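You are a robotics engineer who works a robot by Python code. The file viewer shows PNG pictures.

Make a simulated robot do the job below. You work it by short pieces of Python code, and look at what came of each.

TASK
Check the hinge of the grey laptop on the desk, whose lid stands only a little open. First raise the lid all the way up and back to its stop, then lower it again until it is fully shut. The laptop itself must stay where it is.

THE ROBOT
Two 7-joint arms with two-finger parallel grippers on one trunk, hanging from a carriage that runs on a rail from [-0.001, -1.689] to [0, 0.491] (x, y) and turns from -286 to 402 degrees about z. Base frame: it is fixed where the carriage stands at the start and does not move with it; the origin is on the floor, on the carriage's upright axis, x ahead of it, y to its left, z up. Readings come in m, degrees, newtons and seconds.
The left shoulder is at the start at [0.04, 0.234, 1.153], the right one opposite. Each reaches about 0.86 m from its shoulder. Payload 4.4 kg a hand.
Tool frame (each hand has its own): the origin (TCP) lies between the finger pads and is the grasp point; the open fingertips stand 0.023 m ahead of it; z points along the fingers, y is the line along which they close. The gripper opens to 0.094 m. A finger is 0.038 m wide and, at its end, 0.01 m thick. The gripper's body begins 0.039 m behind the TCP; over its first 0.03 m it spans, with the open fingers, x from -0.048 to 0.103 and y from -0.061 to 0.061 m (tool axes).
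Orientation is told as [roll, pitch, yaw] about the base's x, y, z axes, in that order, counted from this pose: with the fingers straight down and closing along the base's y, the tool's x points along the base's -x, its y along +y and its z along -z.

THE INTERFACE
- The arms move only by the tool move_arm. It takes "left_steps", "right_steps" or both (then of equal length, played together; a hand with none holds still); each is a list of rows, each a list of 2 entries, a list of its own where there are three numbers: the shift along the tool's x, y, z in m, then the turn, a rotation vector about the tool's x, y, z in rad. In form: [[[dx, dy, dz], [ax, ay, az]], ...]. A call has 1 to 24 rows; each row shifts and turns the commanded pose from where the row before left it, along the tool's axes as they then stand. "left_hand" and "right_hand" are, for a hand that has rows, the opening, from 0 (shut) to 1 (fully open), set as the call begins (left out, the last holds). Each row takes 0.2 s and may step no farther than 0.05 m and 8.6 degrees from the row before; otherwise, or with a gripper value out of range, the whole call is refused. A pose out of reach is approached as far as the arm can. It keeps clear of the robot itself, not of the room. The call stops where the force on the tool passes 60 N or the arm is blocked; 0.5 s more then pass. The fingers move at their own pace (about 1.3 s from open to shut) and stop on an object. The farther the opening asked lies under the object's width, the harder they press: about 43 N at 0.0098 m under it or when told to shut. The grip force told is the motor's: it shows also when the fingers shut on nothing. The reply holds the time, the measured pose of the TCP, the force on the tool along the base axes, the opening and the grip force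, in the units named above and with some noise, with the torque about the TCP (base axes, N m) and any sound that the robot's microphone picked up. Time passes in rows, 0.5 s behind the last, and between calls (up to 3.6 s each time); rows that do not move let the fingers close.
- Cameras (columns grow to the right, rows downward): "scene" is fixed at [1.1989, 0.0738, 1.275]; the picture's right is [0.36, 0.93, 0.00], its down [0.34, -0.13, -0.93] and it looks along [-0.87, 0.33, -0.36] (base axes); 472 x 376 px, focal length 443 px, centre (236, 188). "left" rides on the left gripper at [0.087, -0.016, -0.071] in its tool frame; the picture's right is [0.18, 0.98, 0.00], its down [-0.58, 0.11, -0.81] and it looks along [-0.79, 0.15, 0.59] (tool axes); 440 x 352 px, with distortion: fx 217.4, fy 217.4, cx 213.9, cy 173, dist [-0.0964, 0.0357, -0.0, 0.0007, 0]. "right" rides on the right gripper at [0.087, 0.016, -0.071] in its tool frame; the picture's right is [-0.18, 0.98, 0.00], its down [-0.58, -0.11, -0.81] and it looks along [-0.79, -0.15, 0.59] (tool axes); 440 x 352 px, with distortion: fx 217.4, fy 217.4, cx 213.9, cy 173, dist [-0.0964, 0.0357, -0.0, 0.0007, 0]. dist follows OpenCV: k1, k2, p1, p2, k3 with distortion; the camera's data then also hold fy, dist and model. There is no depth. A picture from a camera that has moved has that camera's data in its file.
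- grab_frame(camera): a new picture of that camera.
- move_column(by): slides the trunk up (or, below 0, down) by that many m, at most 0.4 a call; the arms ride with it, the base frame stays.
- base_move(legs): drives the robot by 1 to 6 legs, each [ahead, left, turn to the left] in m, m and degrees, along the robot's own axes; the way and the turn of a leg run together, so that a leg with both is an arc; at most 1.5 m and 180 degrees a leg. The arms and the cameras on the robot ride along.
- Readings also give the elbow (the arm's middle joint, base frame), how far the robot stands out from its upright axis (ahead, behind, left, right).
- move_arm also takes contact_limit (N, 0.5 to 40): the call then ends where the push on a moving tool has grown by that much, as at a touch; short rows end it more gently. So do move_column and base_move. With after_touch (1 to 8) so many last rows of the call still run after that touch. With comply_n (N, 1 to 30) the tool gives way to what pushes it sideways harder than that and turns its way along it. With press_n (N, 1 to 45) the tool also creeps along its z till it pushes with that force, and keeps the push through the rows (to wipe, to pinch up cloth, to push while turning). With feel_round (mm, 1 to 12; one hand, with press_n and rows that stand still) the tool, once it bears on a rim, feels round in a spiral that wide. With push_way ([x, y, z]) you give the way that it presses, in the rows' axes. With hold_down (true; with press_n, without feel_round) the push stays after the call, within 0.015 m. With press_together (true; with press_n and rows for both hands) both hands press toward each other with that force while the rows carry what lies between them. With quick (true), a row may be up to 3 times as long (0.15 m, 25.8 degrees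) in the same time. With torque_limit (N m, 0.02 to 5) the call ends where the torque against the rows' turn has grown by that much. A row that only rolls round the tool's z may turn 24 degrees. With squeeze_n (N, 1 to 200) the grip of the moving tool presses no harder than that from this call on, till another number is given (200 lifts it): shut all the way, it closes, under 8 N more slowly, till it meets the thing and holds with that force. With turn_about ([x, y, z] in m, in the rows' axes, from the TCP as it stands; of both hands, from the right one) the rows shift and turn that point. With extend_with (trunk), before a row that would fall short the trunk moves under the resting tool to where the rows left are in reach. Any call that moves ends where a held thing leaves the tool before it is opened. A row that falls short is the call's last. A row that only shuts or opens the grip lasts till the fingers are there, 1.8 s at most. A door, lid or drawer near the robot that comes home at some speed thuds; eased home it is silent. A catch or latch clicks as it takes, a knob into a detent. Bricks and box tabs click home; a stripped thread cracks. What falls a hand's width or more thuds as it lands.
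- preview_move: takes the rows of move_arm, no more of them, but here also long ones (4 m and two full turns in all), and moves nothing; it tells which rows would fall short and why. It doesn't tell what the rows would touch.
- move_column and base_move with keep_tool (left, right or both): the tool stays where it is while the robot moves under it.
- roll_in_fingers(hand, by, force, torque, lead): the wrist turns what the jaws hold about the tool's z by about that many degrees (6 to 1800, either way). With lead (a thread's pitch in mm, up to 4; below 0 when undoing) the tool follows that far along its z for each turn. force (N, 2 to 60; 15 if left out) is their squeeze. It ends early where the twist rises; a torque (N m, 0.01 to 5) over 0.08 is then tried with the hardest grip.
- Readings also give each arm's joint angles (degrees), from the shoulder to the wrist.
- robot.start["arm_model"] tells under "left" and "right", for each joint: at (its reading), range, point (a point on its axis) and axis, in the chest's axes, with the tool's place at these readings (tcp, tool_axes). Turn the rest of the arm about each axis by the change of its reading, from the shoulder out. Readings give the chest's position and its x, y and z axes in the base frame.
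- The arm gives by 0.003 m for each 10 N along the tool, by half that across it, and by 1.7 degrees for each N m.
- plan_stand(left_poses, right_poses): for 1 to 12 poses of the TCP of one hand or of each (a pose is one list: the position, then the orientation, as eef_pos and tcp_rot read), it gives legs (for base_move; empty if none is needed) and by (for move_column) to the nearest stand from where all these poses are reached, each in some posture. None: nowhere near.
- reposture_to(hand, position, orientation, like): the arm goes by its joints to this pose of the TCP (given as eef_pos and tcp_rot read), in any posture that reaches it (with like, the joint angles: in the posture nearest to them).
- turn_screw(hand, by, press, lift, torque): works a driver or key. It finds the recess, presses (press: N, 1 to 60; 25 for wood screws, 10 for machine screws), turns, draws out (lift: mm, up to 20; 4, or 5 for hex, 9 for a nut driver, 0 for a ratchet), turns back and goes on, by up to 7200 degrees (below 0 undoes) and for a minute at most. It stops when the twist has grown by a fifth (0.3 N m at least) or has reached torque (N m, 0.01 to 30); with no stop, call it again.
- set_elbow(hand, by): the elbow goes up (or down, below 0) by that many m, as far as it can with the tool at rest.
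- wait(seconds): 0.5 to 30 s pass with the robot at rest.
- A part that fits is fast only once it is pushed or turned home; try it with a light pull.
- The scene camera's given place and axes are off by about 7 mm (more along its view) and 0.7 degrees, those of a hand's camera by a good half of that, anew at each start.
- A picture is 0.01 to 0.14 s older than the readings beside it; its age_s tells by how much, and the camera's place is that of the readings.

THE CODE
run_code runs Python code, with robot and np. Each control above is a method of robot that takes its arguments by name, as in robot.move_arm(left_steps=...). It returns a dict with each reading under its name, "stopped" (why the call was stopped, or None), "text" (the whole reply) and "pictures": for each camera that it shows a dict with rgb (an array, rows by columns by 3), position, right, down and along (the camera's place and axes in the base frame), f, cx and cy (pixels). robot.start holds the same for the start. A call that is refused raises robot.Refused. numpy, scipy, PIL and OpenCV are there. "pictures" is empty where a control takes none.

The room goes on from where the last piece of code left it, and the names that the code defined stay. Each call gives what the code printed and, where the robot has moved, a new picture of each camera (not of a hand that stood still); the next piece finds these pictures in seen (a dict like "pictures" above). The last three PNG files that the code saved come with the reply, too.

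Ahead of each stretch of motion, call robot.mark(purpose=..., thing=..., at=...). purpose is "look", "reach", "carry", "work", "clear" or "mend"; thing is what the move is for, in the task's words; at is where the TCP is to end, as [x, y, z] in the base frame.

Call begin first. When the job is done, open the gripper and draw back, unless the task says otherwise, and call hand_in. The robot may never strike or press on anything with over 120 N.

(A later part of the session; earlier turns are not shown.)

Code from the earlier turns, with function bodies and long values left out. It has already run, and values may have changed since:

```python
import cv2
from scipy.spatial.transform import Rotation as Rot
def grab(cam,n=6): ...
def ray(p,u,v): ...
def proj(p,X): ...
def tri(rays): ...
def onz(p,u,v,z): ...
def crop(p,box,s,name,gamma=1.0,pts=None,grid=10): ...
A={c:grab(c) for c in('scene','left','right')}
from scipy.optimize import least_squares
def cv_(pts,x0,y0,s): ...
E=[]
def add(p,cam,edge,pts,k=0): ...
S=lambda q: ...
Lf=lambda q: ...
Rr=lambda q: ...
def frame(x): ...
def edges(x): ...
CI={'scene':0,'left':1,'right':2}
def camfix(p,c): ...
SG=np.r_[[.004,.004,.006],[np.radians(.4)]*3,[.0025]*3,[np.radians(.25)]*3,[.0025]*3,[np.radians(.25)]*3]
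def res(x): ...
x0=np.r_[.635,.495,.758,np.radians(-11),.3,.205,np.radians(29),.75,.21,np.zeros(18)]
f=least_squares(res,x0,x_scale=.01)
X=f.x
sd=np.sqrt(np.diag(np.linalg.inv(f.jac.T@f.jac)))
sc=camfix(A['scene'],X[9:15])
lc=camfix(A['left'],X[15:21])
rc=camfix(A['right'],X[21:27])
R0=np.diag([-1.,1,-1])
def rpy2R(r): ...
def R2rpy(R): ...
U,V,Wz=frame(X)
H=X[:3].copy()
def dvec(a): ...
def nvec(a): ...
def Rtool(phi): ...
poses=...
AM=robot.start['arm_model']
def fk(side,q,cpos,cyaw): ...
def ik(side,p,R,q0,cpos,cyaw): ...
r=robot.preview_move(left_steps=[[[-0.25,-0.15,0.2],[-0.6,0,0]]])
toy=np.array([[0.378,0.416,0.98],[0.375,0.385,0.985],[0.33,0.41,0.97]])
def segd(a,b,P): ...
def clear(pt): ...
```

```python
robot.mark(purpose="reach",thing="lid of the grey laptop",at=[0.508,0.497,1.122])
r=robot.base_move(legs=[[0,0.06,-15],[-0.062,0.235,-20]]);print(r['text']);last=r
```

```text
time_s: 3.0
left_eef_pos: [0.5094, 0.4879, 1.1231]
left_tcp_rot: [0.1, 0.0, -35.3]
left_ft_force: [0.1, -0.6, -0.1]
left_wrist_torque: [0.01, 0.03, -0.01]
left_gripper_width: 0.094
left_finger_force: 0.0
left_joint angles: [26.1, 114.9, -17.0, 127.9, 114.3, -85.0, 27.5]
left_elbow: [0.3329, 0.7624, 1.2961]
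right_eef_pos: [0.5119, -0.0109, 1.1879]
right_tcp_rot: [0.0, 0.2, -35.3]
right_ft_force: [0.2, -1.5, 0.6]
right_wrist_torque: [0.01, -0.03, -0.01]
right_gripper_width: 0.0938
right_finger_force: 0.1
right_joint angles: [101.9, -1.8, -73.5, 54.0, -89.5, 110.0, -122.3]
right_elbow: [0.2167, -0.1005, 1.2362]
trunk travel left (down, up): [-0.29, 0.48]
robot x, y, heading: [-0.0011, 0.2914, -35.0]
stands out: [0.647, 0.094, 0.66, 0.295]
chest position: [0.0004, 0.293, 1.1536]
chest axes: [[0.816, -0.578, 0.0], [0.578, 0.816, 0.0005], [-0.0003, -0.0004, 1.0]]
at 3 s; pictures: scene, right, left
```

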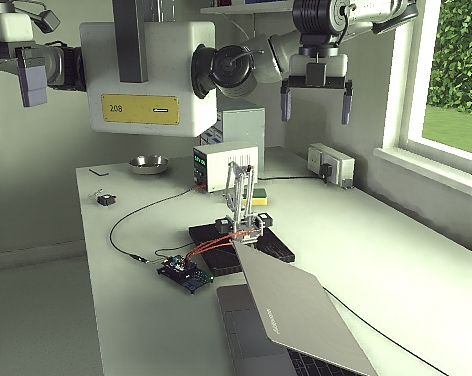

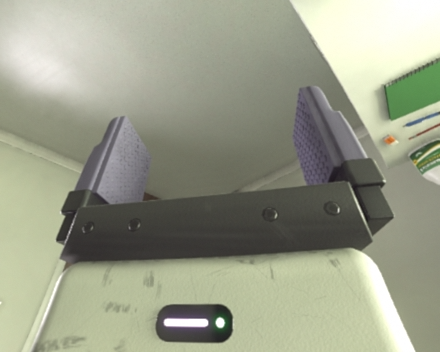

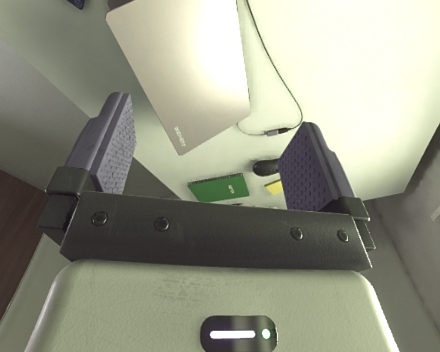

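```python
from scipy.ndimage import map_coordinates
def cf(p,cam): return camfix(p,X[9+6*CI[cam]:15+6*CI[cam]])
def snap(p,q,a,b,ts,sign=0,w=3,ch=None):
    g=p['rgb'].astype(float); g=g.mean(2) if ch is None else g[...,ch]; out=[]
    for t in ts:
        P0=a+(b-a)*t; c,c2=proj(q,[P0,P0+(b-a)*.01]); e=(c2-c)/np.linalg.norm(c2-c); n=np.array([-e[1],e[0]])
        s=np.arange(-w,w+.01,.25)
        pr=np.mean([map_coordinates(g,((c+k*e)[None]+s[:,None]*n)[:,::-1].T,order=3,mode='nearest') for k in(-2,-1,0,1,2)],0)
        d=np.gradient(pr); d=np.abs(d) if sign==0 else d*sign
        i=np.argmax(d); j=slice(max(i-3,0),i+4); ww=np.clip(d[j],0,None)**2; o=(s[j]*ww).sum()/ww.sum()
        out.append(c+o*n)
    return np.array(out)
B=grab('left');q=cf(B,'left');ed=edges(X);allp=[]
for e,ts in{'lf':[.15,.3,.7,.9],'l+':[.1,.4,.7,.9],'lb':[.6,.75,.9],'l-':[.08,.16]}.items():
    pts=snap(B,q,*ed[e],ts,ch=1);allp+=list(pts);print(e,np.round(np.linalg.norm(pts-proj(q,[ed[e][0]+(ed[e][1]-ed[e][0])*t for t in ts]),axis=1),1));add(B,'left',e,pts)
f=least_squares(res,X,x_scale=.01,loss='soft_l1');X=f.x
sd=np.sqrt(np.diag(np.linalg.inv(f.jac.T@f.jac)))
print(np.round(X[:9],4),np.degrees(X[[3,6]]),np.round(sd[:9],4),np.round(X[9:]/SG,1),np.round(f.fun[:-18],1))
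def outline(x,keys=None):
    return np.concatenate([np.linspace(a,b,25) for k,(a,b) in edges(x).items() if keys is None or k in keys])
crop(B,(90,0,270,170),7,'a.png',pts=proj(cf(B,'left'),outline(X)))
Sc=grab('scene');crop(Sc,(250,0,430,140),7,'b.png',0.7)
```

```text
lf [0.5 0.5 1.2 1.1]
l+ [0.8 0.8 0.7 0.8]
lb [1.  0.9 1. ]
l- [2.7 2.8]
[ 0.6343  0.4939  0.7527 -0.1989  0.3012  0.2076  0.528   0.7494  0.2152] [-11.39515345  30.25455881] [0.0019 0.0026 0.005  0.0042 0.0021 0.0021 0.0063 0.0049 0.0019] [-0.3  2.5  0.5  1.1  0.2  1.7 -0.2 -0.2 -0.2  1.1  0.4 -0.3 -0.2  0.5
 -0.6  0.1 -0.1  0.2] [-0.2  0.2 -0.1 -0.4 -0.1  0.3  0.2 -0.5  0.1 -0.  -0.3 -0.4  0.1  0.3
  0.3 -0.1  0.8  1.7 -0.4 -0.6  0.7  0.2  0.4 -0.2 -0.4 -0.2  0.5 -0.5
  0.2  0.4  0.2 -0.1  0.  -0.1 -0.3 -0.2 -0.3 -0.2  0.7  0.1  0.4  0.3
  0.1  0.4  0.1 -0.1  0.4 -0.7 -0.1 -2.5 -1.5 -0.4 -0.4  0.9  0.6 -0.1
 -0.2 -0.1 -0.3  0.2 -0.1  0.2 -2.   4.2]
at 3 s; pictures: a.png, b.png
```

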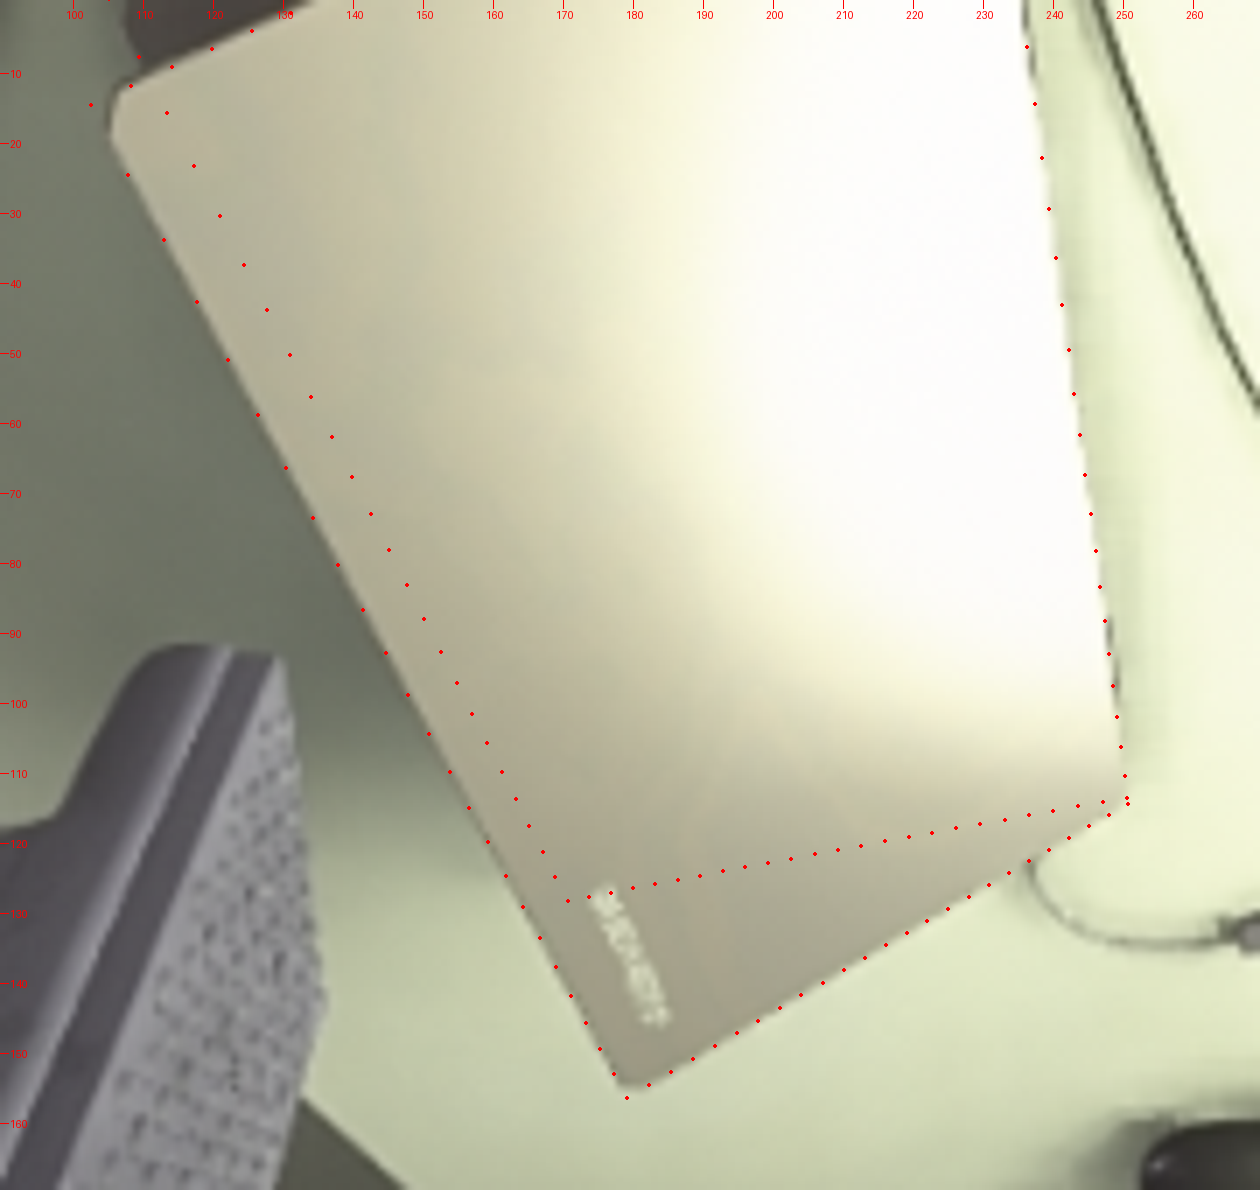

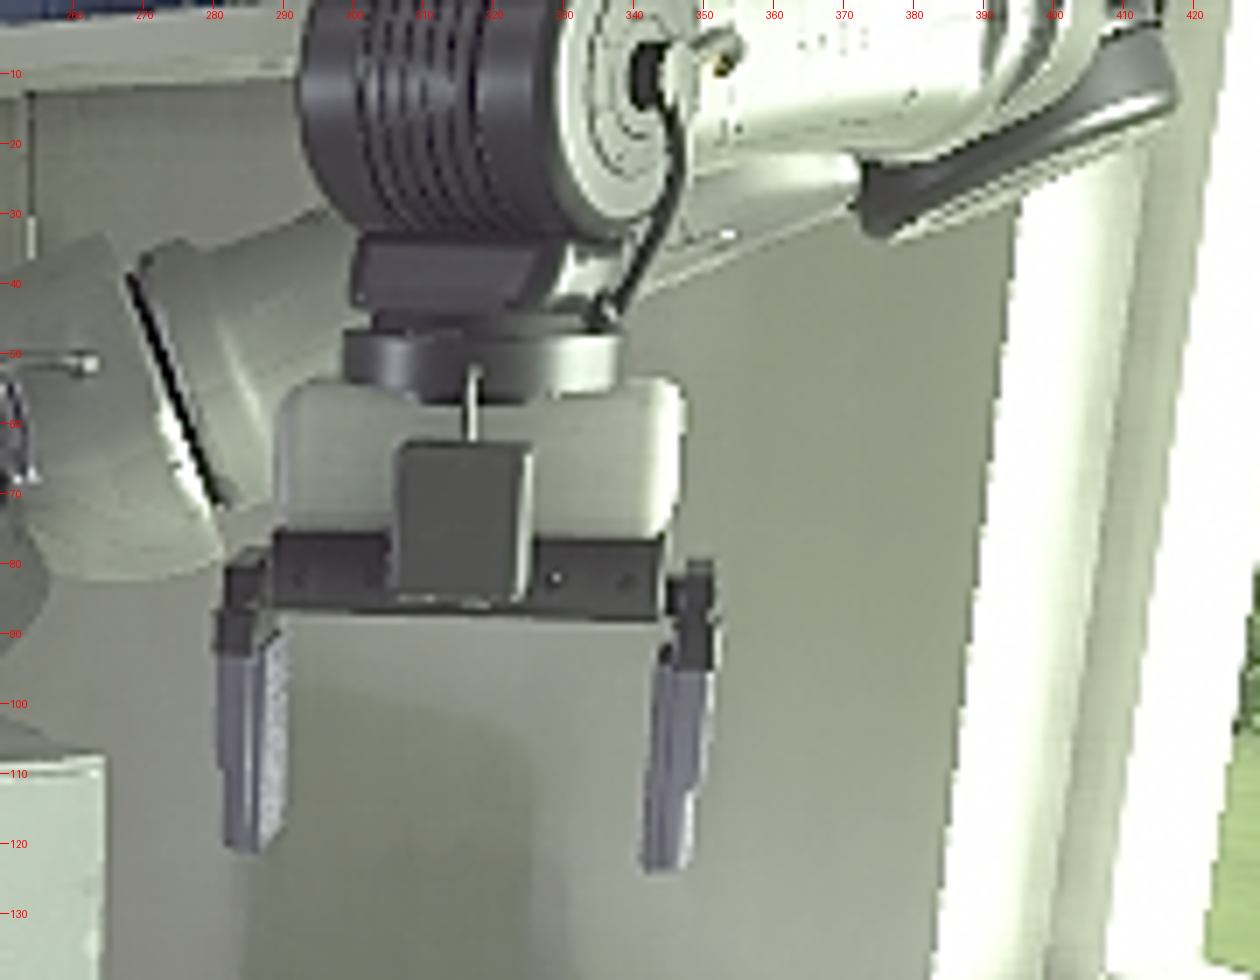

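```python
from scipy.spatial.transform import Slerp
U,V,Wz=frame(X); H=X[:3].copy()
def pose(r,s='left'): return np.array(r[s+'_eef_pos'],float),rpy2R(r[s+'_tcp_rot'])
def rows_of(p,R,path):
    rows=[]
    for p2,R2 in path:
        rows.append([(R.T@(p2-p)).tolist(),Rot.from_matrix(R.T@R2).as_rotvec().tolist()]);p,R=p2,R2
    return rows
def ease(n,a=.25):
    t=(np.arange(n)+.5)/n; v=np.minimum(1,np.minimum(t,1-t)/a); return np.cumsum(v)/v.sum()
def bez(p0,Ra,p1,Rb,n,c=None):
    c=(p0+p1)/2 if c is None else c; sl=Slerp([0,1],Rot.from_matrix([Ra,Rb]))
    return [((1-s)**2*p0+2*s*(1-s)*c+s*s*p1,sl(min(s,1)).as_matrix()) for s in ease(n)]
def mx(rows): return max(np.linalg.norm(a) for a,b in rows),np.degrees(max(np.linalg.norm(b) for a,b in rows))
Eg=H+X[5]*dvec(np.degrees(X[6]))
p0,Ra=pose(last); pre=Eg+0.075*dvec(55)
path=bez(p0,Ra,pre,Rtool(55),14,c=pre+np.array([-.01,-.01,.13]))
rows=rows_of(p0,Ra,path);print(Eg,pre,mx(rows));pv=robot.preview_move(left_steps=rows);print(pv['text'])
if 'every row is in reach' in pv['text']:
    robot.mark(purpose="reach",thing="lid of the grey laptop",at=pre.tolist())
    last=robot.move_arm(left_steps=rows,left_hand=0.43);print(last['text']);CMD=path[-1]
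```

```text
[0.59883043 0.31802454 0.85735249] [0.59033113 0.27585429 0.9187889 ] (np.float64(0.039738486198215524), np.float64(3.9815476867385273))
every row is in reach
time_s: 9.5
left_eef_pos: [0.5874, 0.2738, 0.9183]
left_tcp_rot: [34.8, 0.0, -11.4]
left_ft_force: [-0.2, -0.2, -0.4]
left_wrist_torque: [0.01, 0.02, 0.01]
left_gripper_width: 0.0408
left_finger_force: 0.0
left_joint angles: [102.6, 40.7, -124.9, 100.0, 89.3, -96.5, 80.1]
left_elbow: [0.5394, 0.4736, 1.2018]
right_eef_pos: [0.5114, -0.0111, 1.1879]
right_tcp_rot: [0.0, 0.2, -35.3]
right_ft_force: [0.6, 0.1, 0.1]
right_wrist_torque: [0.04, -0.01, 0.02]
right_gripper_width: 0.0938
right_finger_force: 0.1
right_joint angles: [102.1, -1.8, -73.7, 53.9, -89.3, 109.9, -122.4]
right_elbow: [0.2147, -0.0947, 1.239]
left joints allow a turn about the tool's z of: [250.0, -90.0]
trunk travel left (down, up): [-0.29, 0.48]
robot x, y, heading: [-0.0011, 0.2918, -35.0]
stands out: [0.647, 0.094, 0.543, 0.295]
chest position: [-0.0005, 0.293, 1.1524]
chest axes: [[0.8158, -0.5783, 0.0], [0.5783, 0.8158, -0.0001], [0.0, 0.0, 1.0]]
at 10 s; pictures: scene, left
```

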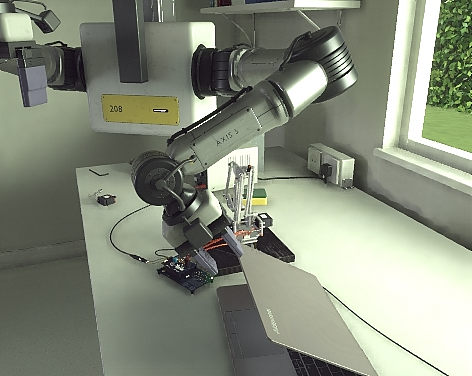

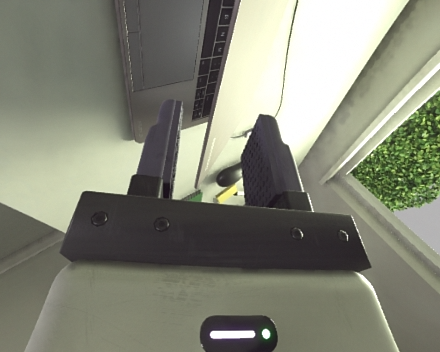

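```python
C=grab('left');q=cf(C,'left')
crop(C,(105,0,300,200),6,'a.png',1.3,pts=proj(q,outline(X)))
r=robot.grab_frame(camera='left');print(r['text'])
print([np.round(robot.grab_frame(camera='left')['pictures']['left']['position'],4) for i in range(4)])
Sc=grab('scene');p,R=pose(last)
tips=[p+R@np.array([sx*.019,sy*.0204,.023]) for sx in(-1,1) for sy in(-1,1)]
crop(Sc,(150,190,330,376),6,'b.png',0.7,pts=proj(cf(Sc,'scene'),np.r_[tips,outline(X)]))
```

```text
taken
[array([0.4918, 0.2375, 0.9678]), array([0.4918, 0.2375, 0.9678]), array([0.4918, 0.2375, 0.9678]), array([0.4918, 0.2375, 0.9678])]
at 10 s; pictures: a.png, b.png
```

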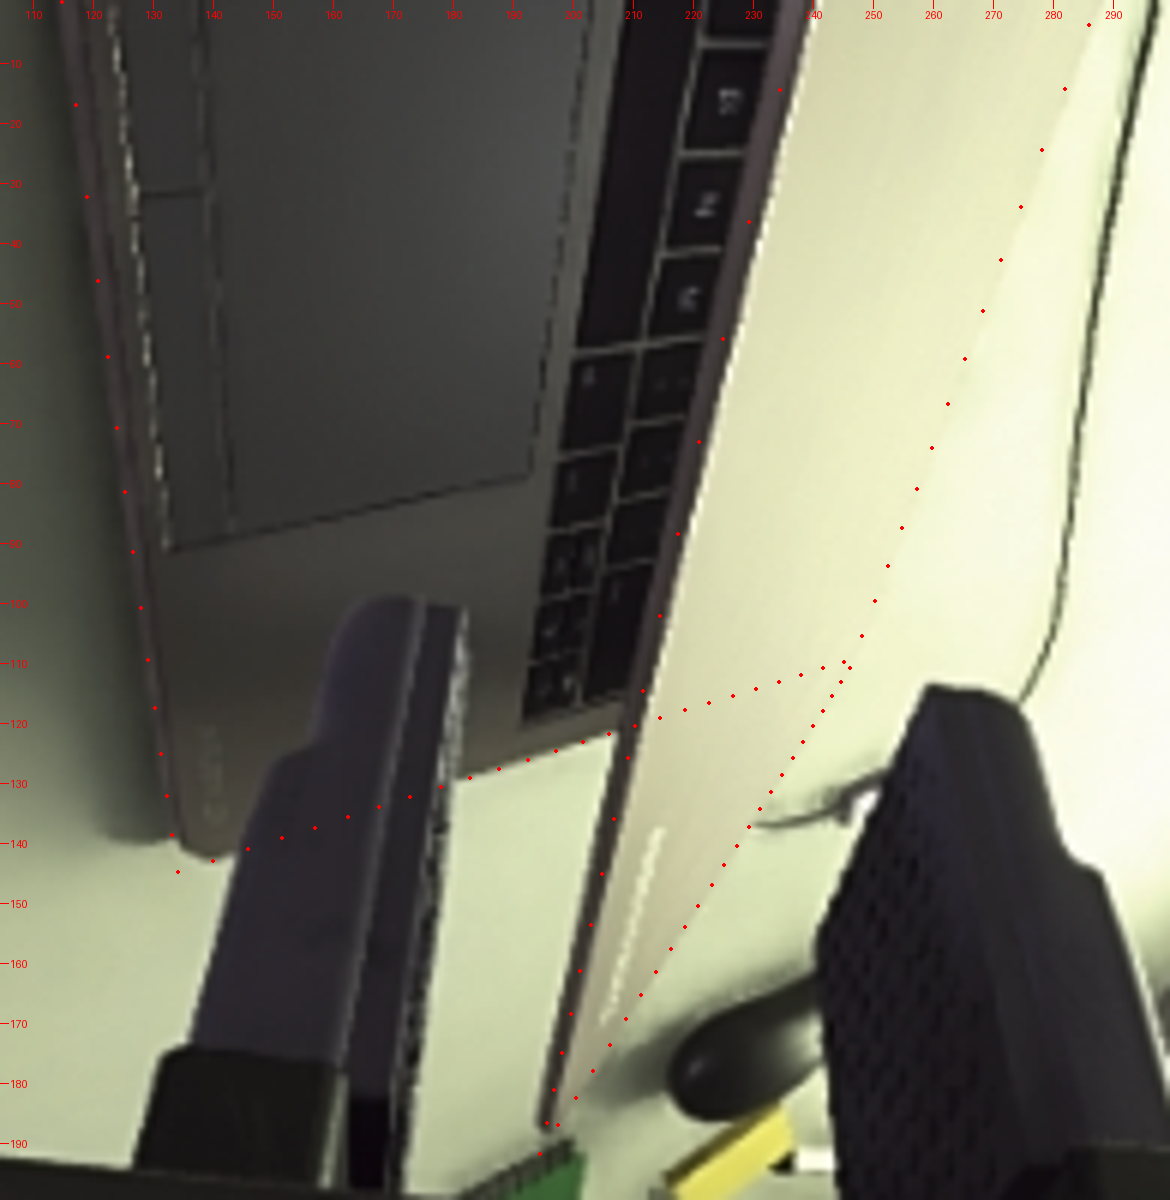

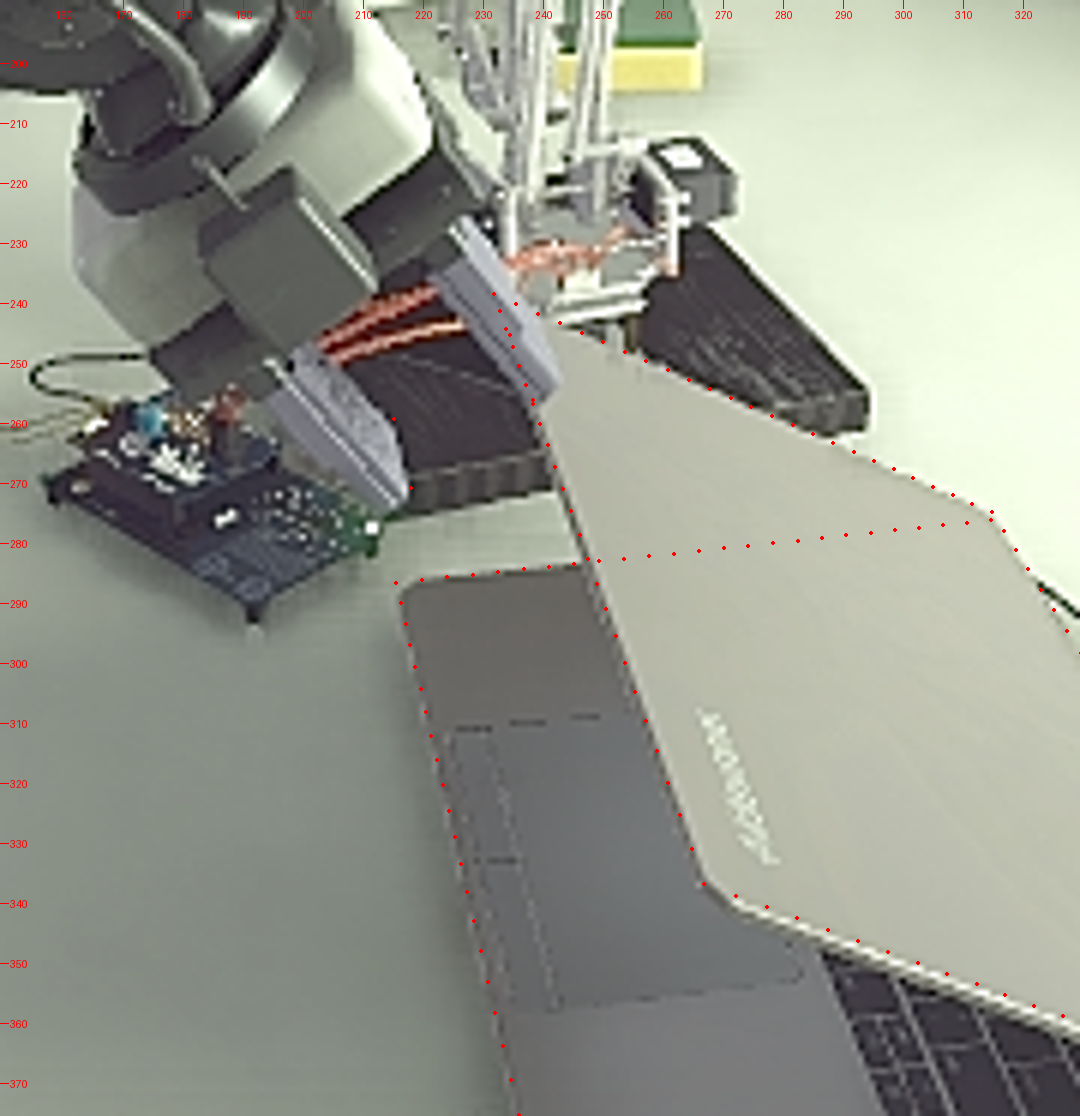

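```python
Cc=lambda q:cv_(q,105,0,6)
add(C,'left','lf',Cc([(803,40),(735,350),(660,660),(590,985)]))
add(C,'left','bf',Cc([(77,30),(122,400),(176,800)]))
add(C,'left','b+',Cc([(480,777),(600,738)]))
add(C,'left','l+',Cc([(590,1075),(690,925)]))
f=least_squares(res,X,x_scale=.01,loss='soft_l1');X=f.x
print(np.round(X[:9],4),np.degrees(X[[3,6]]),np.round(X[9:]/SG,1),np.round(f.fun[-29:-18],1))
U,V,Wz=frame(X); H=X[:3].copy(); th0=np.degrees(X[6])
bo=0.007; TH=0.004; G=0.0406; AX=H-bo*nvec(th0); LR=X[5]
def fork_in(th,phi,gap=0,e=0.0):   # inner finger bears on the lid's edge
    I=AX+LR*dvec(th)+(bo-TH)*nvec(th)
    return I+(G/2-gap)*nvec(phi)-e*dvec(phi),Rtool(phi)
def brief(r):
    print({k:r.get(k) for k in('stopped','time_s','left_eef_pos','left_tcp_rot','left_ft_force','left_wrist_torque','left_gripper_width','left_joint angles','left_elbow')})
    print([l for l in r['text'].split('\n') if any(w in l.lower() for w in('mean','sound','heard','short','touch','click','thud','stop'))])
tg=fork_in(th0,45,gap=0.008)
path=bez(*CMD,*tg,6);rows=rows_of(*CMD,path);print(tg[0],mx(rows));pv=robot.preview_move(left_steps=rows);print(pv['text'])
if 'every row is in reach' in pv['text']:
    robot.mark(purpose="reach",thing="lid of the grey laptop",at=tg[0].tolist())
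    last=robot.move_arm(left_steps=rows);brief(last);CMD=path[-1]
```

```text
[ 0.6338  0.494   0.7545 -0.1979  0.3011  0.2073  0.5275  0.7512  0.2148] [-11.33665547  30.22541663] [-0.2  2.3  0.7  1.2  0.1  1.6 -0.3  0.1 -0.6  0.9  0.7 -0.3  0.   0.7
 -0.7  0.   0.1  0.3] [ 0.7 -0.7 -0.  -1.6 -0.   0.2 -0.4 -0.2  0.   1.7  0.3]
[0.59994069 0.32492706 0.86414039] (np.float64(0.015872973965395578), np.float64(2.1428937138579265))
every row is in reach
{'stopped': None, 'time_s': 11.1, 'left_eef_pos': [0.5999, 0.325, 0.8651], 'left_tcp_rot': [44.9, 0.0, -11.2], 'left_ft_force': [1.2, 0.2, 0.8], 'left_wrist_torque': [0.02, -0.01, 0.01], 'left_gripper_width': 0.0408, 'left_joint angles': [97.4, 41.2, -130.6, 97.8, 82.9, -98.1, 80.4], 'left_elbow': [0.5413, 0.4761, 1.1707]}
[]
at 11 s; pictures: scene, left
```

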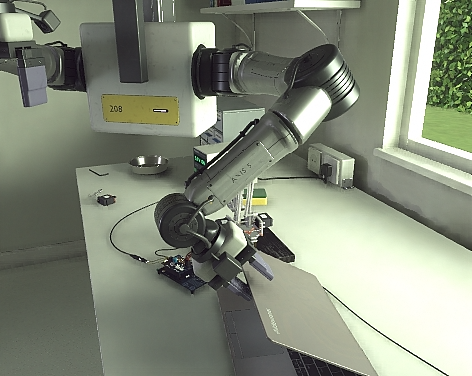

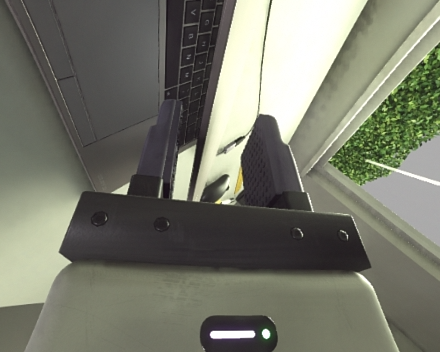

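```python
S0=grab('scene');D0=grab('left')
path=[fork_in(th0-2.2+s*(41-th0+2.2),45+s*7) for s in ease(5)]
rows=rows_of(*CMD,path);print(mx(rows));pv=robot.preview_move(left_steps=rows);print(pv['text'])
robot.mark(purpose="work",thing="lid of the grey laptop",at=path[-1][0].tolist())
last=robot.move_arm(left_steps=rows);brief(last);CMD=path[-1]
def Xat(th):
    x=X.copy();x[:3]=AX+bo*nvec(th);x[6]=np.radians(th);return x
def ol(th): return np.r_[outline(Xat(th),['lf','l+','l-','lb']),outline(X,['bf','b-','b+'])]
S1=grab('scene');D1=grab('left')
crop(S1,(190,190,400,376),6,'a.png',0.7,pts=proj(cf(S1,'scene'),ol(41)))
crop(D1,(0,0,300,210),4,'b.png',1,pts=proj(cf(D1,'left'),ol(41)))
```

```text
(np.float64(0.01224059617937962), np.float64(1.8421052631578938))
every row is in reach
{'stopped': None, 'time_s': 12.4, 'left_eef_pos': [0.6046, 0.3539, 0.8985], 'left_tcp_rot': [37.6, 0.2, -11.4], 'left_ft_force': [-1.9, -3.9, -1.6], 'left_wrist_torque': [-0.06, -0.05, 0.08], 'left_gripper_width': 0.0412, 'left_joint angles': [103.7, 49.8, -130.5, 104.1, 82.6, -95.5, 76.7], 'left_elbow': [0.5366, 0.5322, 1.1951]}
[]
at 12 s; pictures: scene, left, a.png, b.png
```

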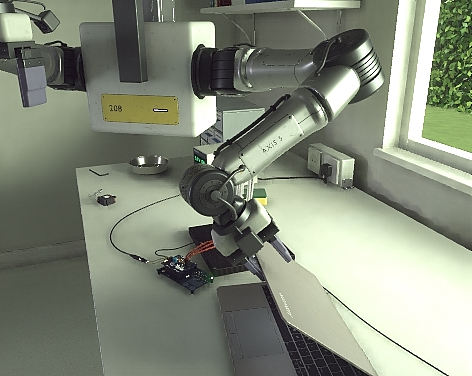

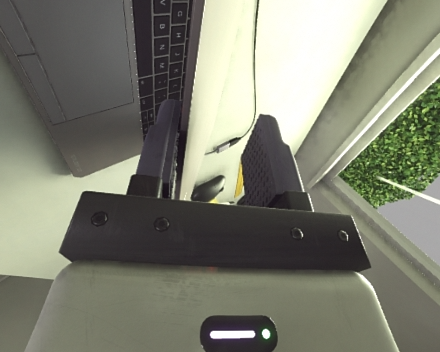

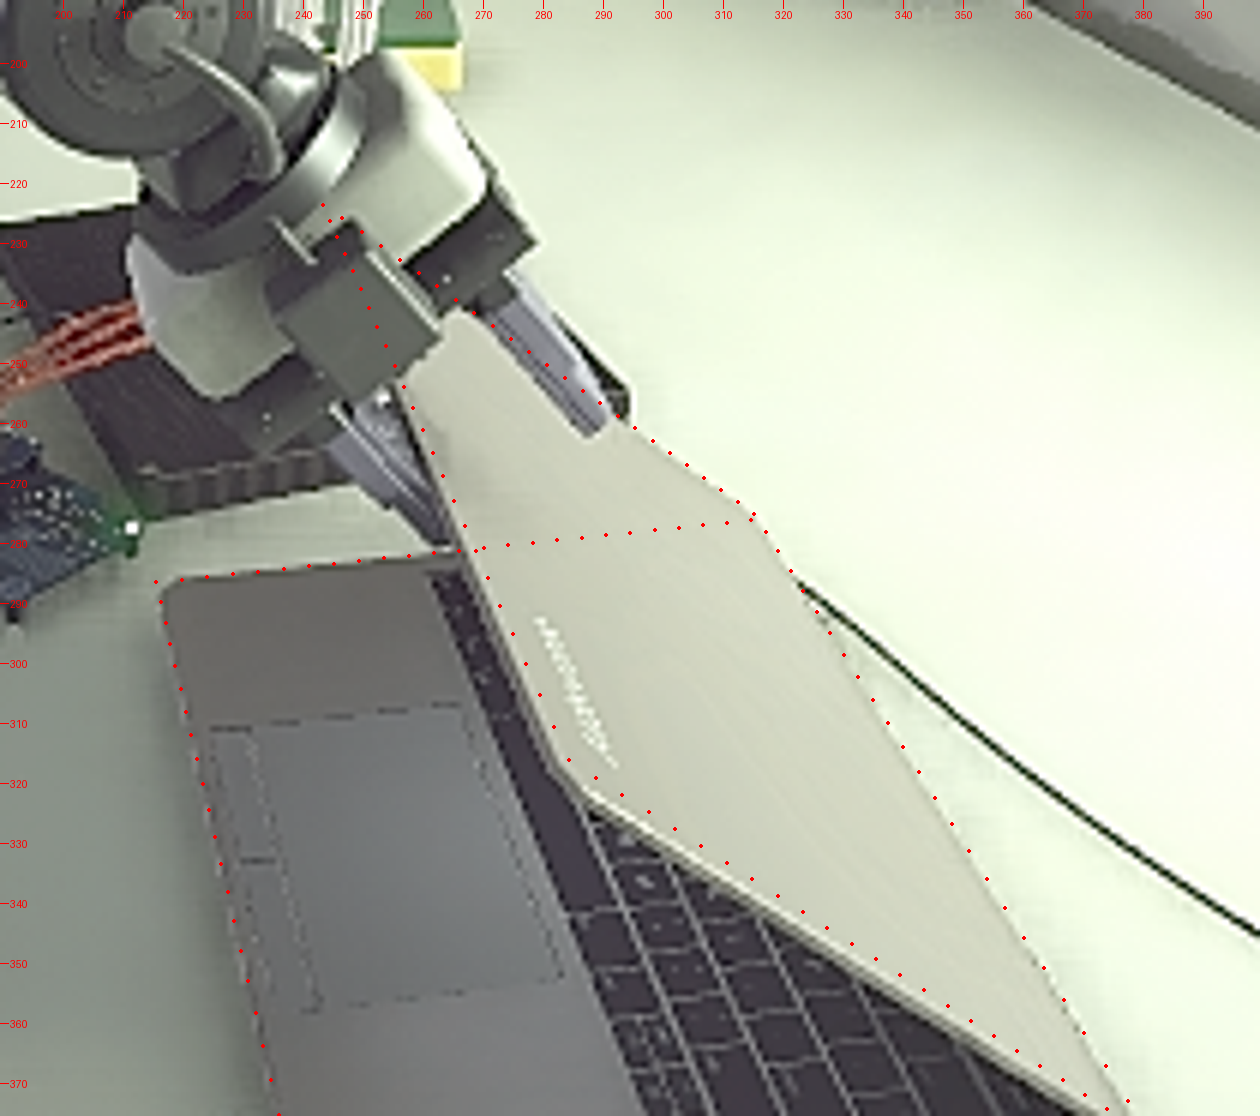

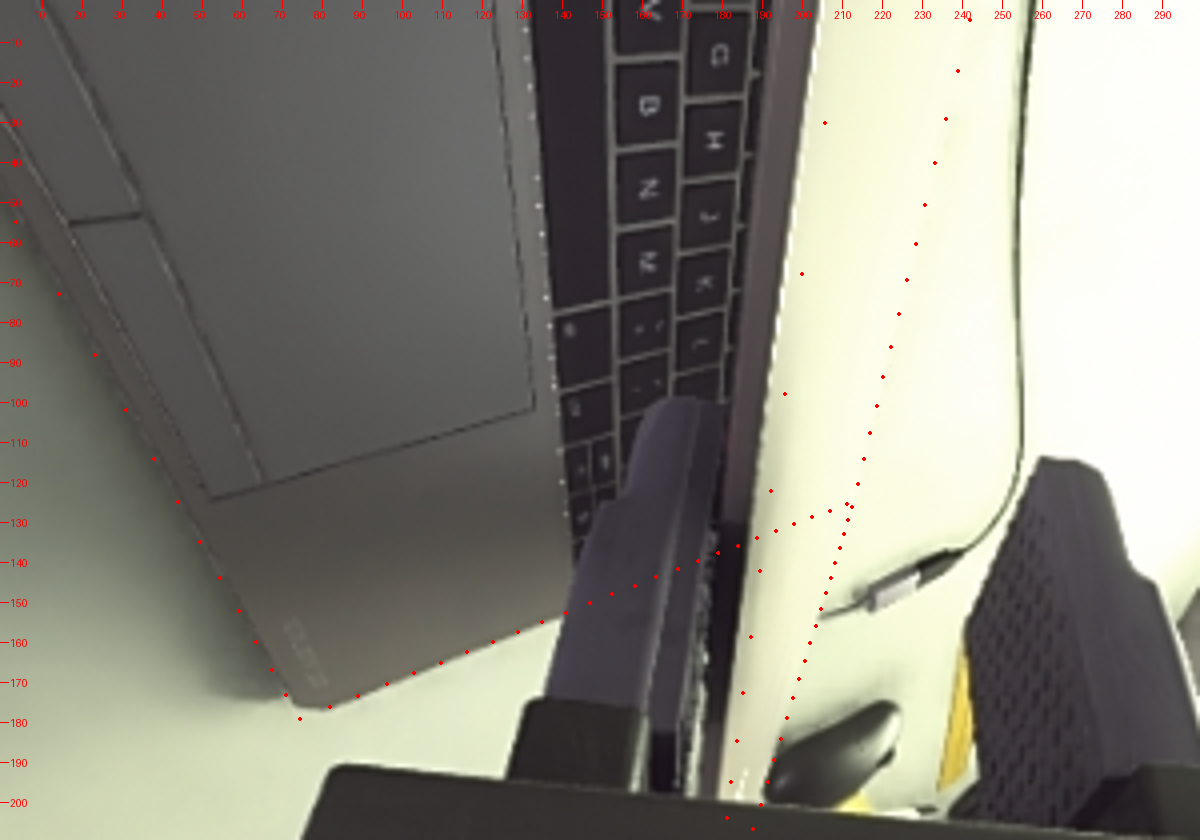

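```python
path=[fork_in(41+s*57,52+s*49,e=-0.002*s) for s in ease(16,.2)]
rows=rows_of(*CMD,path);print(mx(rows));pv=robot.preview_move(left_steps=rows);print(pv['text'])
if 'every row is in reach' in pv['text']:
    robot.mark(purpose="work",thing="lid of the grey laptop",at=path[-1][0].tolist())
    last=robot.move_arm(left_steps=rows);brief(last);CMD=path[-1];print(CMD[0])
S2=grab('scene');D2=grab('left')
crop(S2,(200,140,472,376),5,'a.png',0.7,pts=proj(cf(S2,'scene'),ol(97.5)))
crop(D2,(0,0,300,210),4,'b.png',0.8,pts=proj(cf(D2,'left'),ol(97.5)))
```

```text
(np.float64(0.016184294497038135), np.float64(3.8243902439024517))
every row is in reach
{'stopped': None, 'time_s': 15.9, 'left_eef_pos': [0.642, 0.5409, 0.951], 'left_tcp_rot': [-11.4, 0.0, -11.2], 'left_ft_force': [-1.4, -1.9, 0.5], 'left_wrist_torque': [-0.02, 0.01, 0.02], 'left_gripper_width': 0.0412, 'left_joint angles': [109.8, 94.7, -115.4, 101.0, 97.2, -79.2, 29.5], 'left_elbow': [0.3872, 0.7682, 1.1411]}
[]
[0.6433983  0.5416893  0.95146735]
at 16 s; pictures: scene, left, a.png, b.png
```

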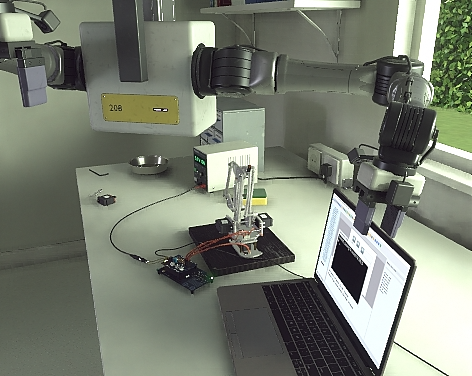

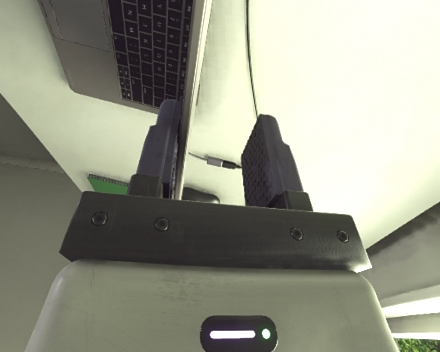

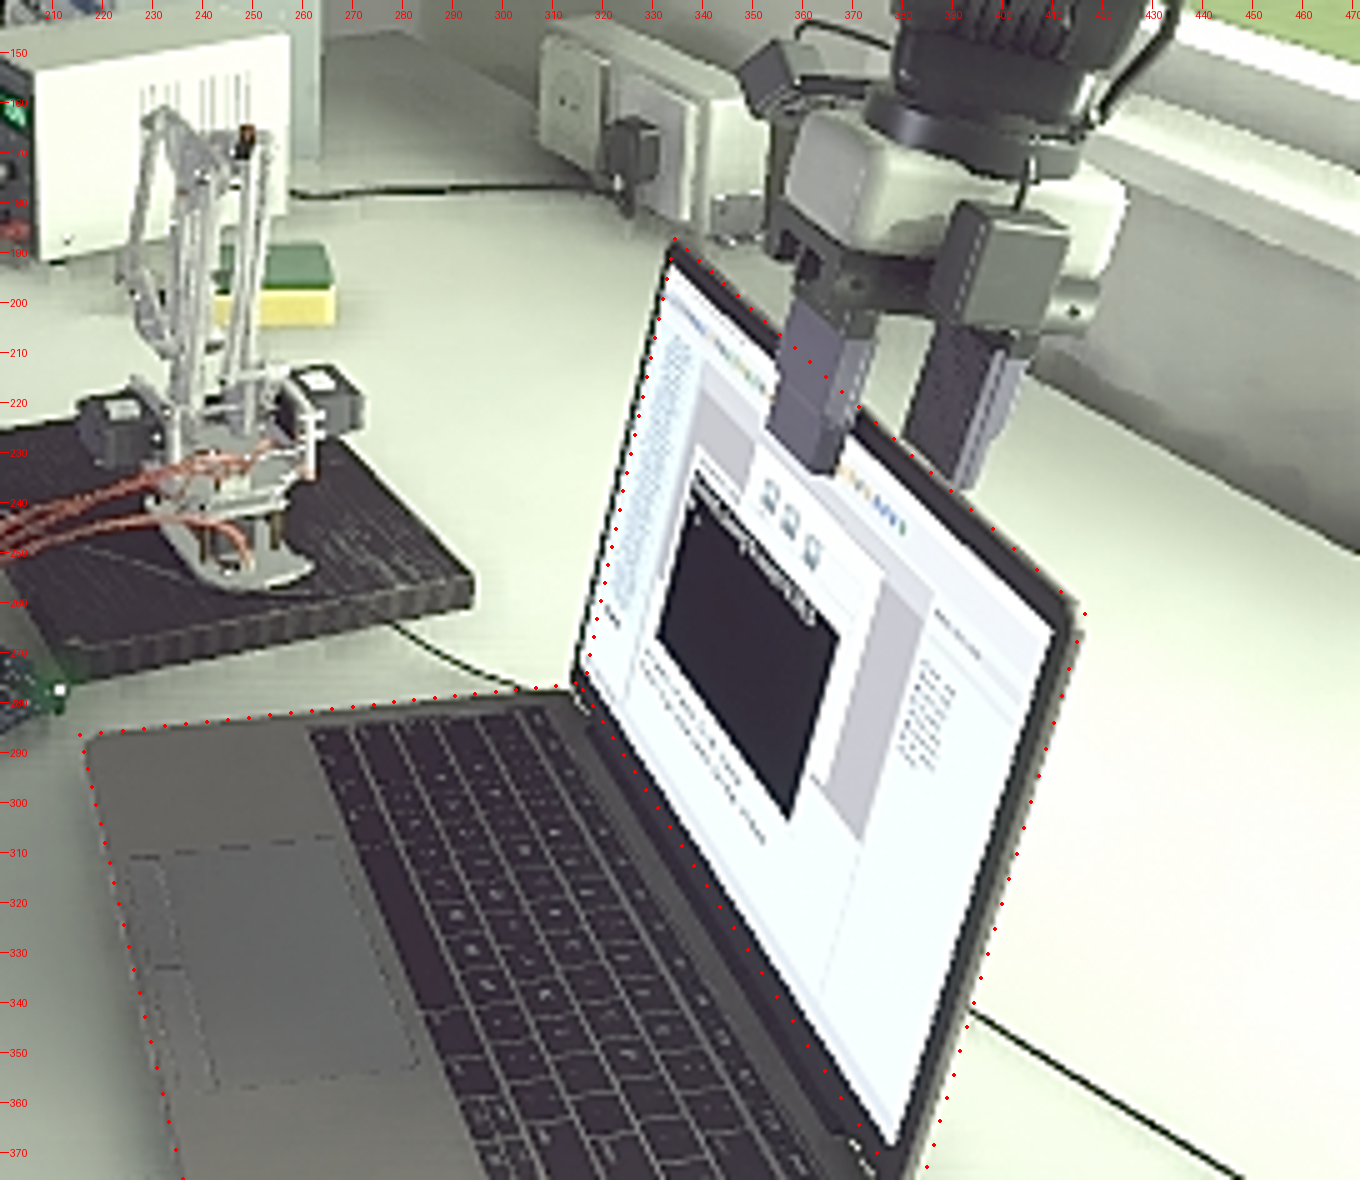

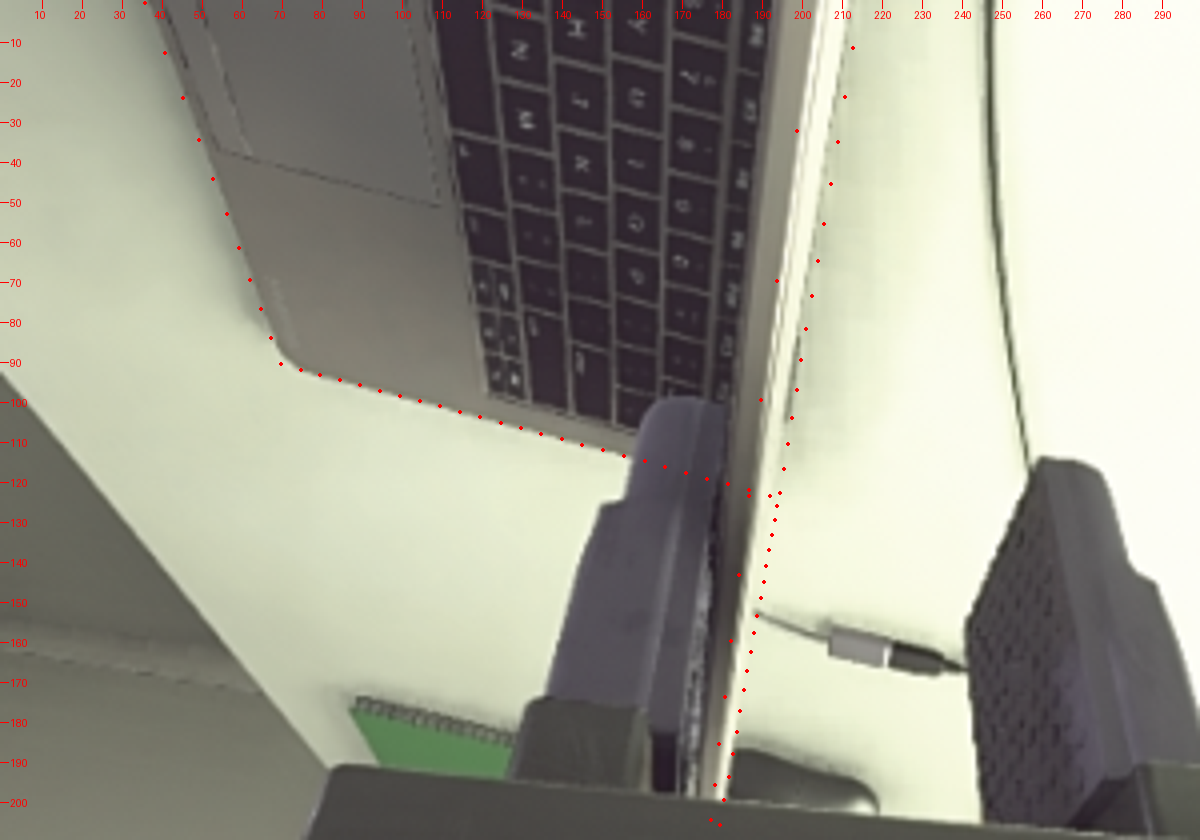

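```python
def shift(P,ref,box):
    x0,y0,x1,y1=box
    a=ref['rgb'][y0:y1,x0:x1].mean(2).astype(np.float32);b=P['rgb'].mean(2).astype(np.float32)
    Wm=np.array([[1,0,x0],[0,1,y0]],np.float32)
    cc,Wm=cv2.findTransformECC(a,b,Wm,cv2.MOTION_TRANSLATION,(3,100,1e-5),None,3)
    return np.round(Wm[:,2]-[x0,y0],2),round(cc,3)
def basechk(P): return shift(P,S2,(208,281,250,320)),shift(P,S2,(262,290,310,370))
print(basechk(S1)[0],shift(A['scene'],S2,(208,281,240,320)))
def arc_to(t0,t1,lim,step=1.0):
    global last,CMD
    n=int(np.ceil(abs(t1-t0)/step))
    path=[fork_in(t,t+3,e=-0.002) for t in np.linspace(t0,t1,n+1)[1:]]
    rows=rows_of(*fork_in(t0,t0+3,e=-0.002),path);pv=robot.preview_move(left_steps=rows)
    if 'every row is in reach' not in pv['text']: print(pv['text']);return
    robot.mark(purpose="work",thing="lid of the grey laptop",at=path[-1][0].tolist())
    last=robot.move_arm(left_steps=rows,contact_limit=lim);brief(last);CMD=path[-1]
def th_now():
    p,R=pose(last);ts=np.arange(60,180,.05);return ts[np.argmin([np.linalg.norm(fork_in(t,t+3,e=-.002)[0]-p) for t in ts])]
print(robot.preview_move(left_steps=rows_of(*CMD,[fork_in(t,t+3,e=-0.002) for t in range(102,155,4)]))['text'])
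arc_to(98,112,0.9);print(th_now());S3=grab('scene');print(basechk(S3))
```

```text
Traceback (most recent call last):
  File "code13", line 9, in <module>
    print(basechk(S1)[0],shift(A['scene'],S2,(208,281,240,320)))
          ~~~~~~~^^^^
  File "code13", line 8, in basechk
    def basechk(P): return shift(P,S2,(208,281,250,320)),shift(P,S2,(262,290,310,370))
                                                         ~~~~~^^^^^^^^^^^^^^^^^^^^^^^^
  File "code13", line 6, in shift
    cc,Wm=cv2.findTransformECC(a,b,Wm,cv2.MOTION_TRANSLATION,(3,100,1e-5),None,3)
          ~~~~~~~~~~~~~~~~~~~~^^^^^^^^^^^^^^^^^^^^^^^^^^^^^^^^^^^^^^^^^^^^^^^^^^^
cv2.error: OpenCV(4.12.0) /io/opencv/modules/video/src/ecc.cpp:589: error: (-7:Iterations do not converge) The algorithm stopped before its convergence. The correlation is going to be minimized. Images may be uncorrelated or non-overlapped in function 'findTransformECC'
at 16 s; pictures: none, as the robot has not moved
```

```python
def basechk(P):
    o=[]
    for b in[(208,281,245,320),(262,290,310,370)]:
        try:o.append(shift(P,S2,b))
        except cv2.error:o.append(None)
    return o
print(basechk(A['scene'])[0])
def arc_to(t0,t1,lim,step=1.0):
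    global last,CMD
    n=int(np.ceil(abs(t1-t0)/step))
    path=[fork_in(t,t+3,e=-0.002) for t in np.linspace(t0,t1,n+1)[1:]]
    rows=rows_of(*fork_in(t0,t0+3,e=-0.002),path);pv=robot.preview_move(left_steps=rows)
    if 'every row is in reach' not in pv['text']: print(pv['text']);return
    robot.mark(purpose="work",thing="lid of the grey laptop",at=path[-1][0].tolist())
    last=robot.move_arm(left_steps=rows,contact_limit=lim);brief(last);CMD=path[-1]
def th_now():
    p,R=pose(last);ts=np.arange(60,180,.05);return ts[np.argmin([np.linalg.norm(fork_in(t,t+3,e=-.002)[0]-p) for t in ts])]
print(robot.preview_move(left_steps=rows_of(*CMD,[fork_in(t,t+3,e=-0.002) for t in range(102,155,4)]))['text'])
arc_to(98,112,0.9);print(th_now());S3=grab('scene');print(basechk(S3))
```

```text
(array([-0.82,  0.23]), 0.962)
every row is in reach
{'stopped': "stopped in row 3 (left hand): the force on the tool changed by as much as was asked; the commanded pose now lies on the row's line, as far along as the tool got", 'time_s': 17.1, 'left_eef_pos': [0.6412, 0.5451, 0.9485], 'left_tcp_rot': [-12.6, -0.2, -11.2], 'left_ft_force': [0.7, -0.3, 0.0], 'left_wrist_torque': [-0.02, -0.01, 0.0], 'left_gripper_width': 0.0407, 'left_joint angles': [112.1, 95.5, -117.4, 100.6, 98.0, -78.9, 28.4], 'left_elbow': [0.3844, 0.7698, 1.1356]}
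["stopped in row 3 (left hand): the force on the tool changed by as much as was asked; the commanded pose now lies on the row's line, as far along as the tool got"]
98.99999999999778
[(array([ 0.01, -0.05]), 0.999), (array([-0.05, -0.01]), 0.998)]
at 17 s; pictures: scene, left
```

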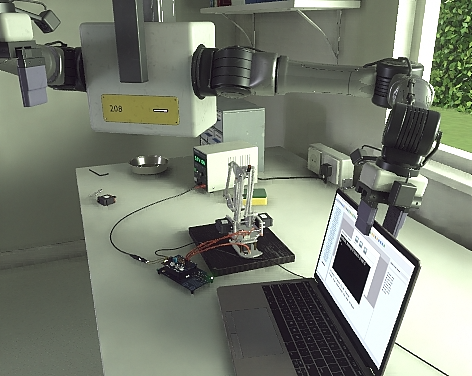

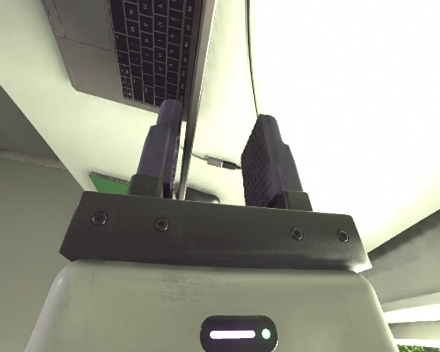

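```python
sc=cf(S3,'scene');lc=cf(A['left'],'left')
def uv(P): return np.round([(P-H)@U,(P-H)@V],3)
for n,(a,b) in{'pad fl':(224,311.5),'pad bl':(266,307),'kb fl':(261,285),'corner':(216,286),'pad fr':(234,358)}.items(): print(n,uv(onz(sc,a,b,X[7])))
print('board near corner',tri([ray(sc,192,289),ray(lc,108,49)]))
print('wire start',tri([ray(sc,187,257),ray(lc,100,11)]))
cp=np.array(last['chest position']);q0=np.array(last['right_joint angles']);pR,RR=pose(last,'right')
spot=H-0.098*U-0.180*V;spot[2]=X[7];print('spot',spot)
for yaw,tilt in[(0,10),(15,10),(25,10),(35,10),(25,15),(35,15),(45,10),(-100,0)]:
    Rt=rpy2R([0,-tilt,yaw]);pt=spot-0.023*Rt[:,2]+np.array([0,0,.019*np.sin(np.radians(tilt))])
    q,e=ik('right',pt,Rt,q0,cp,-35.3);P=fk('right',q,cp,-35.3)[2]
    path=bez(pR,RR,pt,Rt,16,c=pt+np.array([0,-.03,.22]))
    print(yaw,tilt,np.round(q),round(e,1),np.round(P[3],2),'cam corner',np.round(pt+Rt@np.array([.103,.035,-.039]),3),robot.preview_move(right_steps=rows_of(pR,RR,path))['text'][:200])
crop(S3,(140,215,300,376),7,'a.png',0.7,pts=proj(sc,[spot+a*.019*U+b*.01*V for a in(-1,1) for b in(-1,1)]))
crop(S3,(320,120,450,260),8,'b.png',0.7)
```

```text
pad fl [-0.063 -0.21 ]
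pad bl [-0.063 -0.128]
kb fl [-0.139 -0.121]
corner [-0.152 -0.214]
pad fr [ 0.063 -0.212]
board near corner (array([0.43563478, 0.26431337, 0.75219118]), [0.0005148068070390646, 0.00051480680703911])
wire start (array([0.35895805, 0.2754537 , 0.78458966]), [0.0012275905916519917, 0.0012275905916520546])
spot [0.50237149 0.3368028  0.75123458]
0 10 [  56.  -23.  -90.   64. -132.   79. -127.] 38.0 [0.22 0.06 0.96] cam corner [0.39  0.372 0.798] right hand would fall short: row 10, 11, 12, 13, 14, 15, 16 (row 10: joint 2 at its end (1 is at the shoulder); short by 0.008 m and 1.0 degrees; no clear posture reaches the last pose from here; it d
15 10 [  56.  -23.  -90.   63. -130.   77. -143.] 33.3 [0.22 0.06 0.97] cam corner [0.385 0.342 0.798] right hand would fall short: row 11, 12, 13, 14, 15, 16 (row 11: joint 2 at its end (1 is at the shoulder); short by 0.03 m and 3.0 degrees; no clear posture reaches the last pose from here; it does w
25 10 [  57.  -23.  -90.   63. -128.   76. -153.] 31.1 [0.23 0.06 0.97] cam corner [0.386 0.321 0.798] right hand would fall short: row 11, 12, 13, 14, 15, 16 (row 11: joint 2 at its end (1 is at the shoulder); short by 0.03 m and 4.0 degrees; no clear posture reaches the last pose from here; it does w
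35 10 [  57.  -23.  -90.   62. -126.   75. -164.] 29.7 [0.23 0.06 0.97] cam corner [0.39  0.301 0.798] right hand would fall short: row 11, 12, 13, 14, 15, 16 (row 11: joint 2 at its end (1 is at the shoulder); short by 0.024 m and 4.0 degrees; no clear posture reaches the last pose from here; it does 
25 15 [  56.  -23.  -90.   63. -131.   73. -152.] 18.4 [0.22 0.06 0.96] cam corner [0.383 0.32  0.789] right hand would fall short: row 12, 13, 14, 15, 16 (row 12: joint 2 at its end (1 is at the shoulder); short by 0.028 m and 4.0 degrees; no clear posture reaches the last pose from here; it does with
35 15 [  56.  -23.  -90.   62. -128.   71. -164.] 16.3 [0.22 0.06 0.97] cam corner [0.388 0.299 0.789] right hand would fall short: row 12, 13, 14, 15, 16 (row 12: joint 2 at its end (1 is at the shoulder); short by 0.017 m and 3.0 degrees; no clear posture reaches the last pose from here; it does with
45 10 [  60.  -23.  -94.   62. -120.   72. -172.] 30.0 [0.23 0.06 0.99] cam corner [0.398 0.282 0.798] right hand would fall short: row 11, 12, 13, 14, 15, 16 (row 11: joint 2 at its end (1 is at the shoulder); short by 0.02 m and 3.0 degrees; no clear posture reaches the last pose from here; it does w
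-100 0 [  58.  -23.  -90.   61. -123.   82.  -30.] 57.3 [0.23 0.06 0.97] cam corner [0.555 0.432 0.813] right hand would fall short: row 10, 11, 12, 13, 14, 15, 16 (row 10: joint 2 at its end (1 is at the shoulder); short by 0.039 m and 5.0 degrees; no clear posture reaches the last pose from here; it d
at 17 s; pictures: scene, a.png, b.png
```

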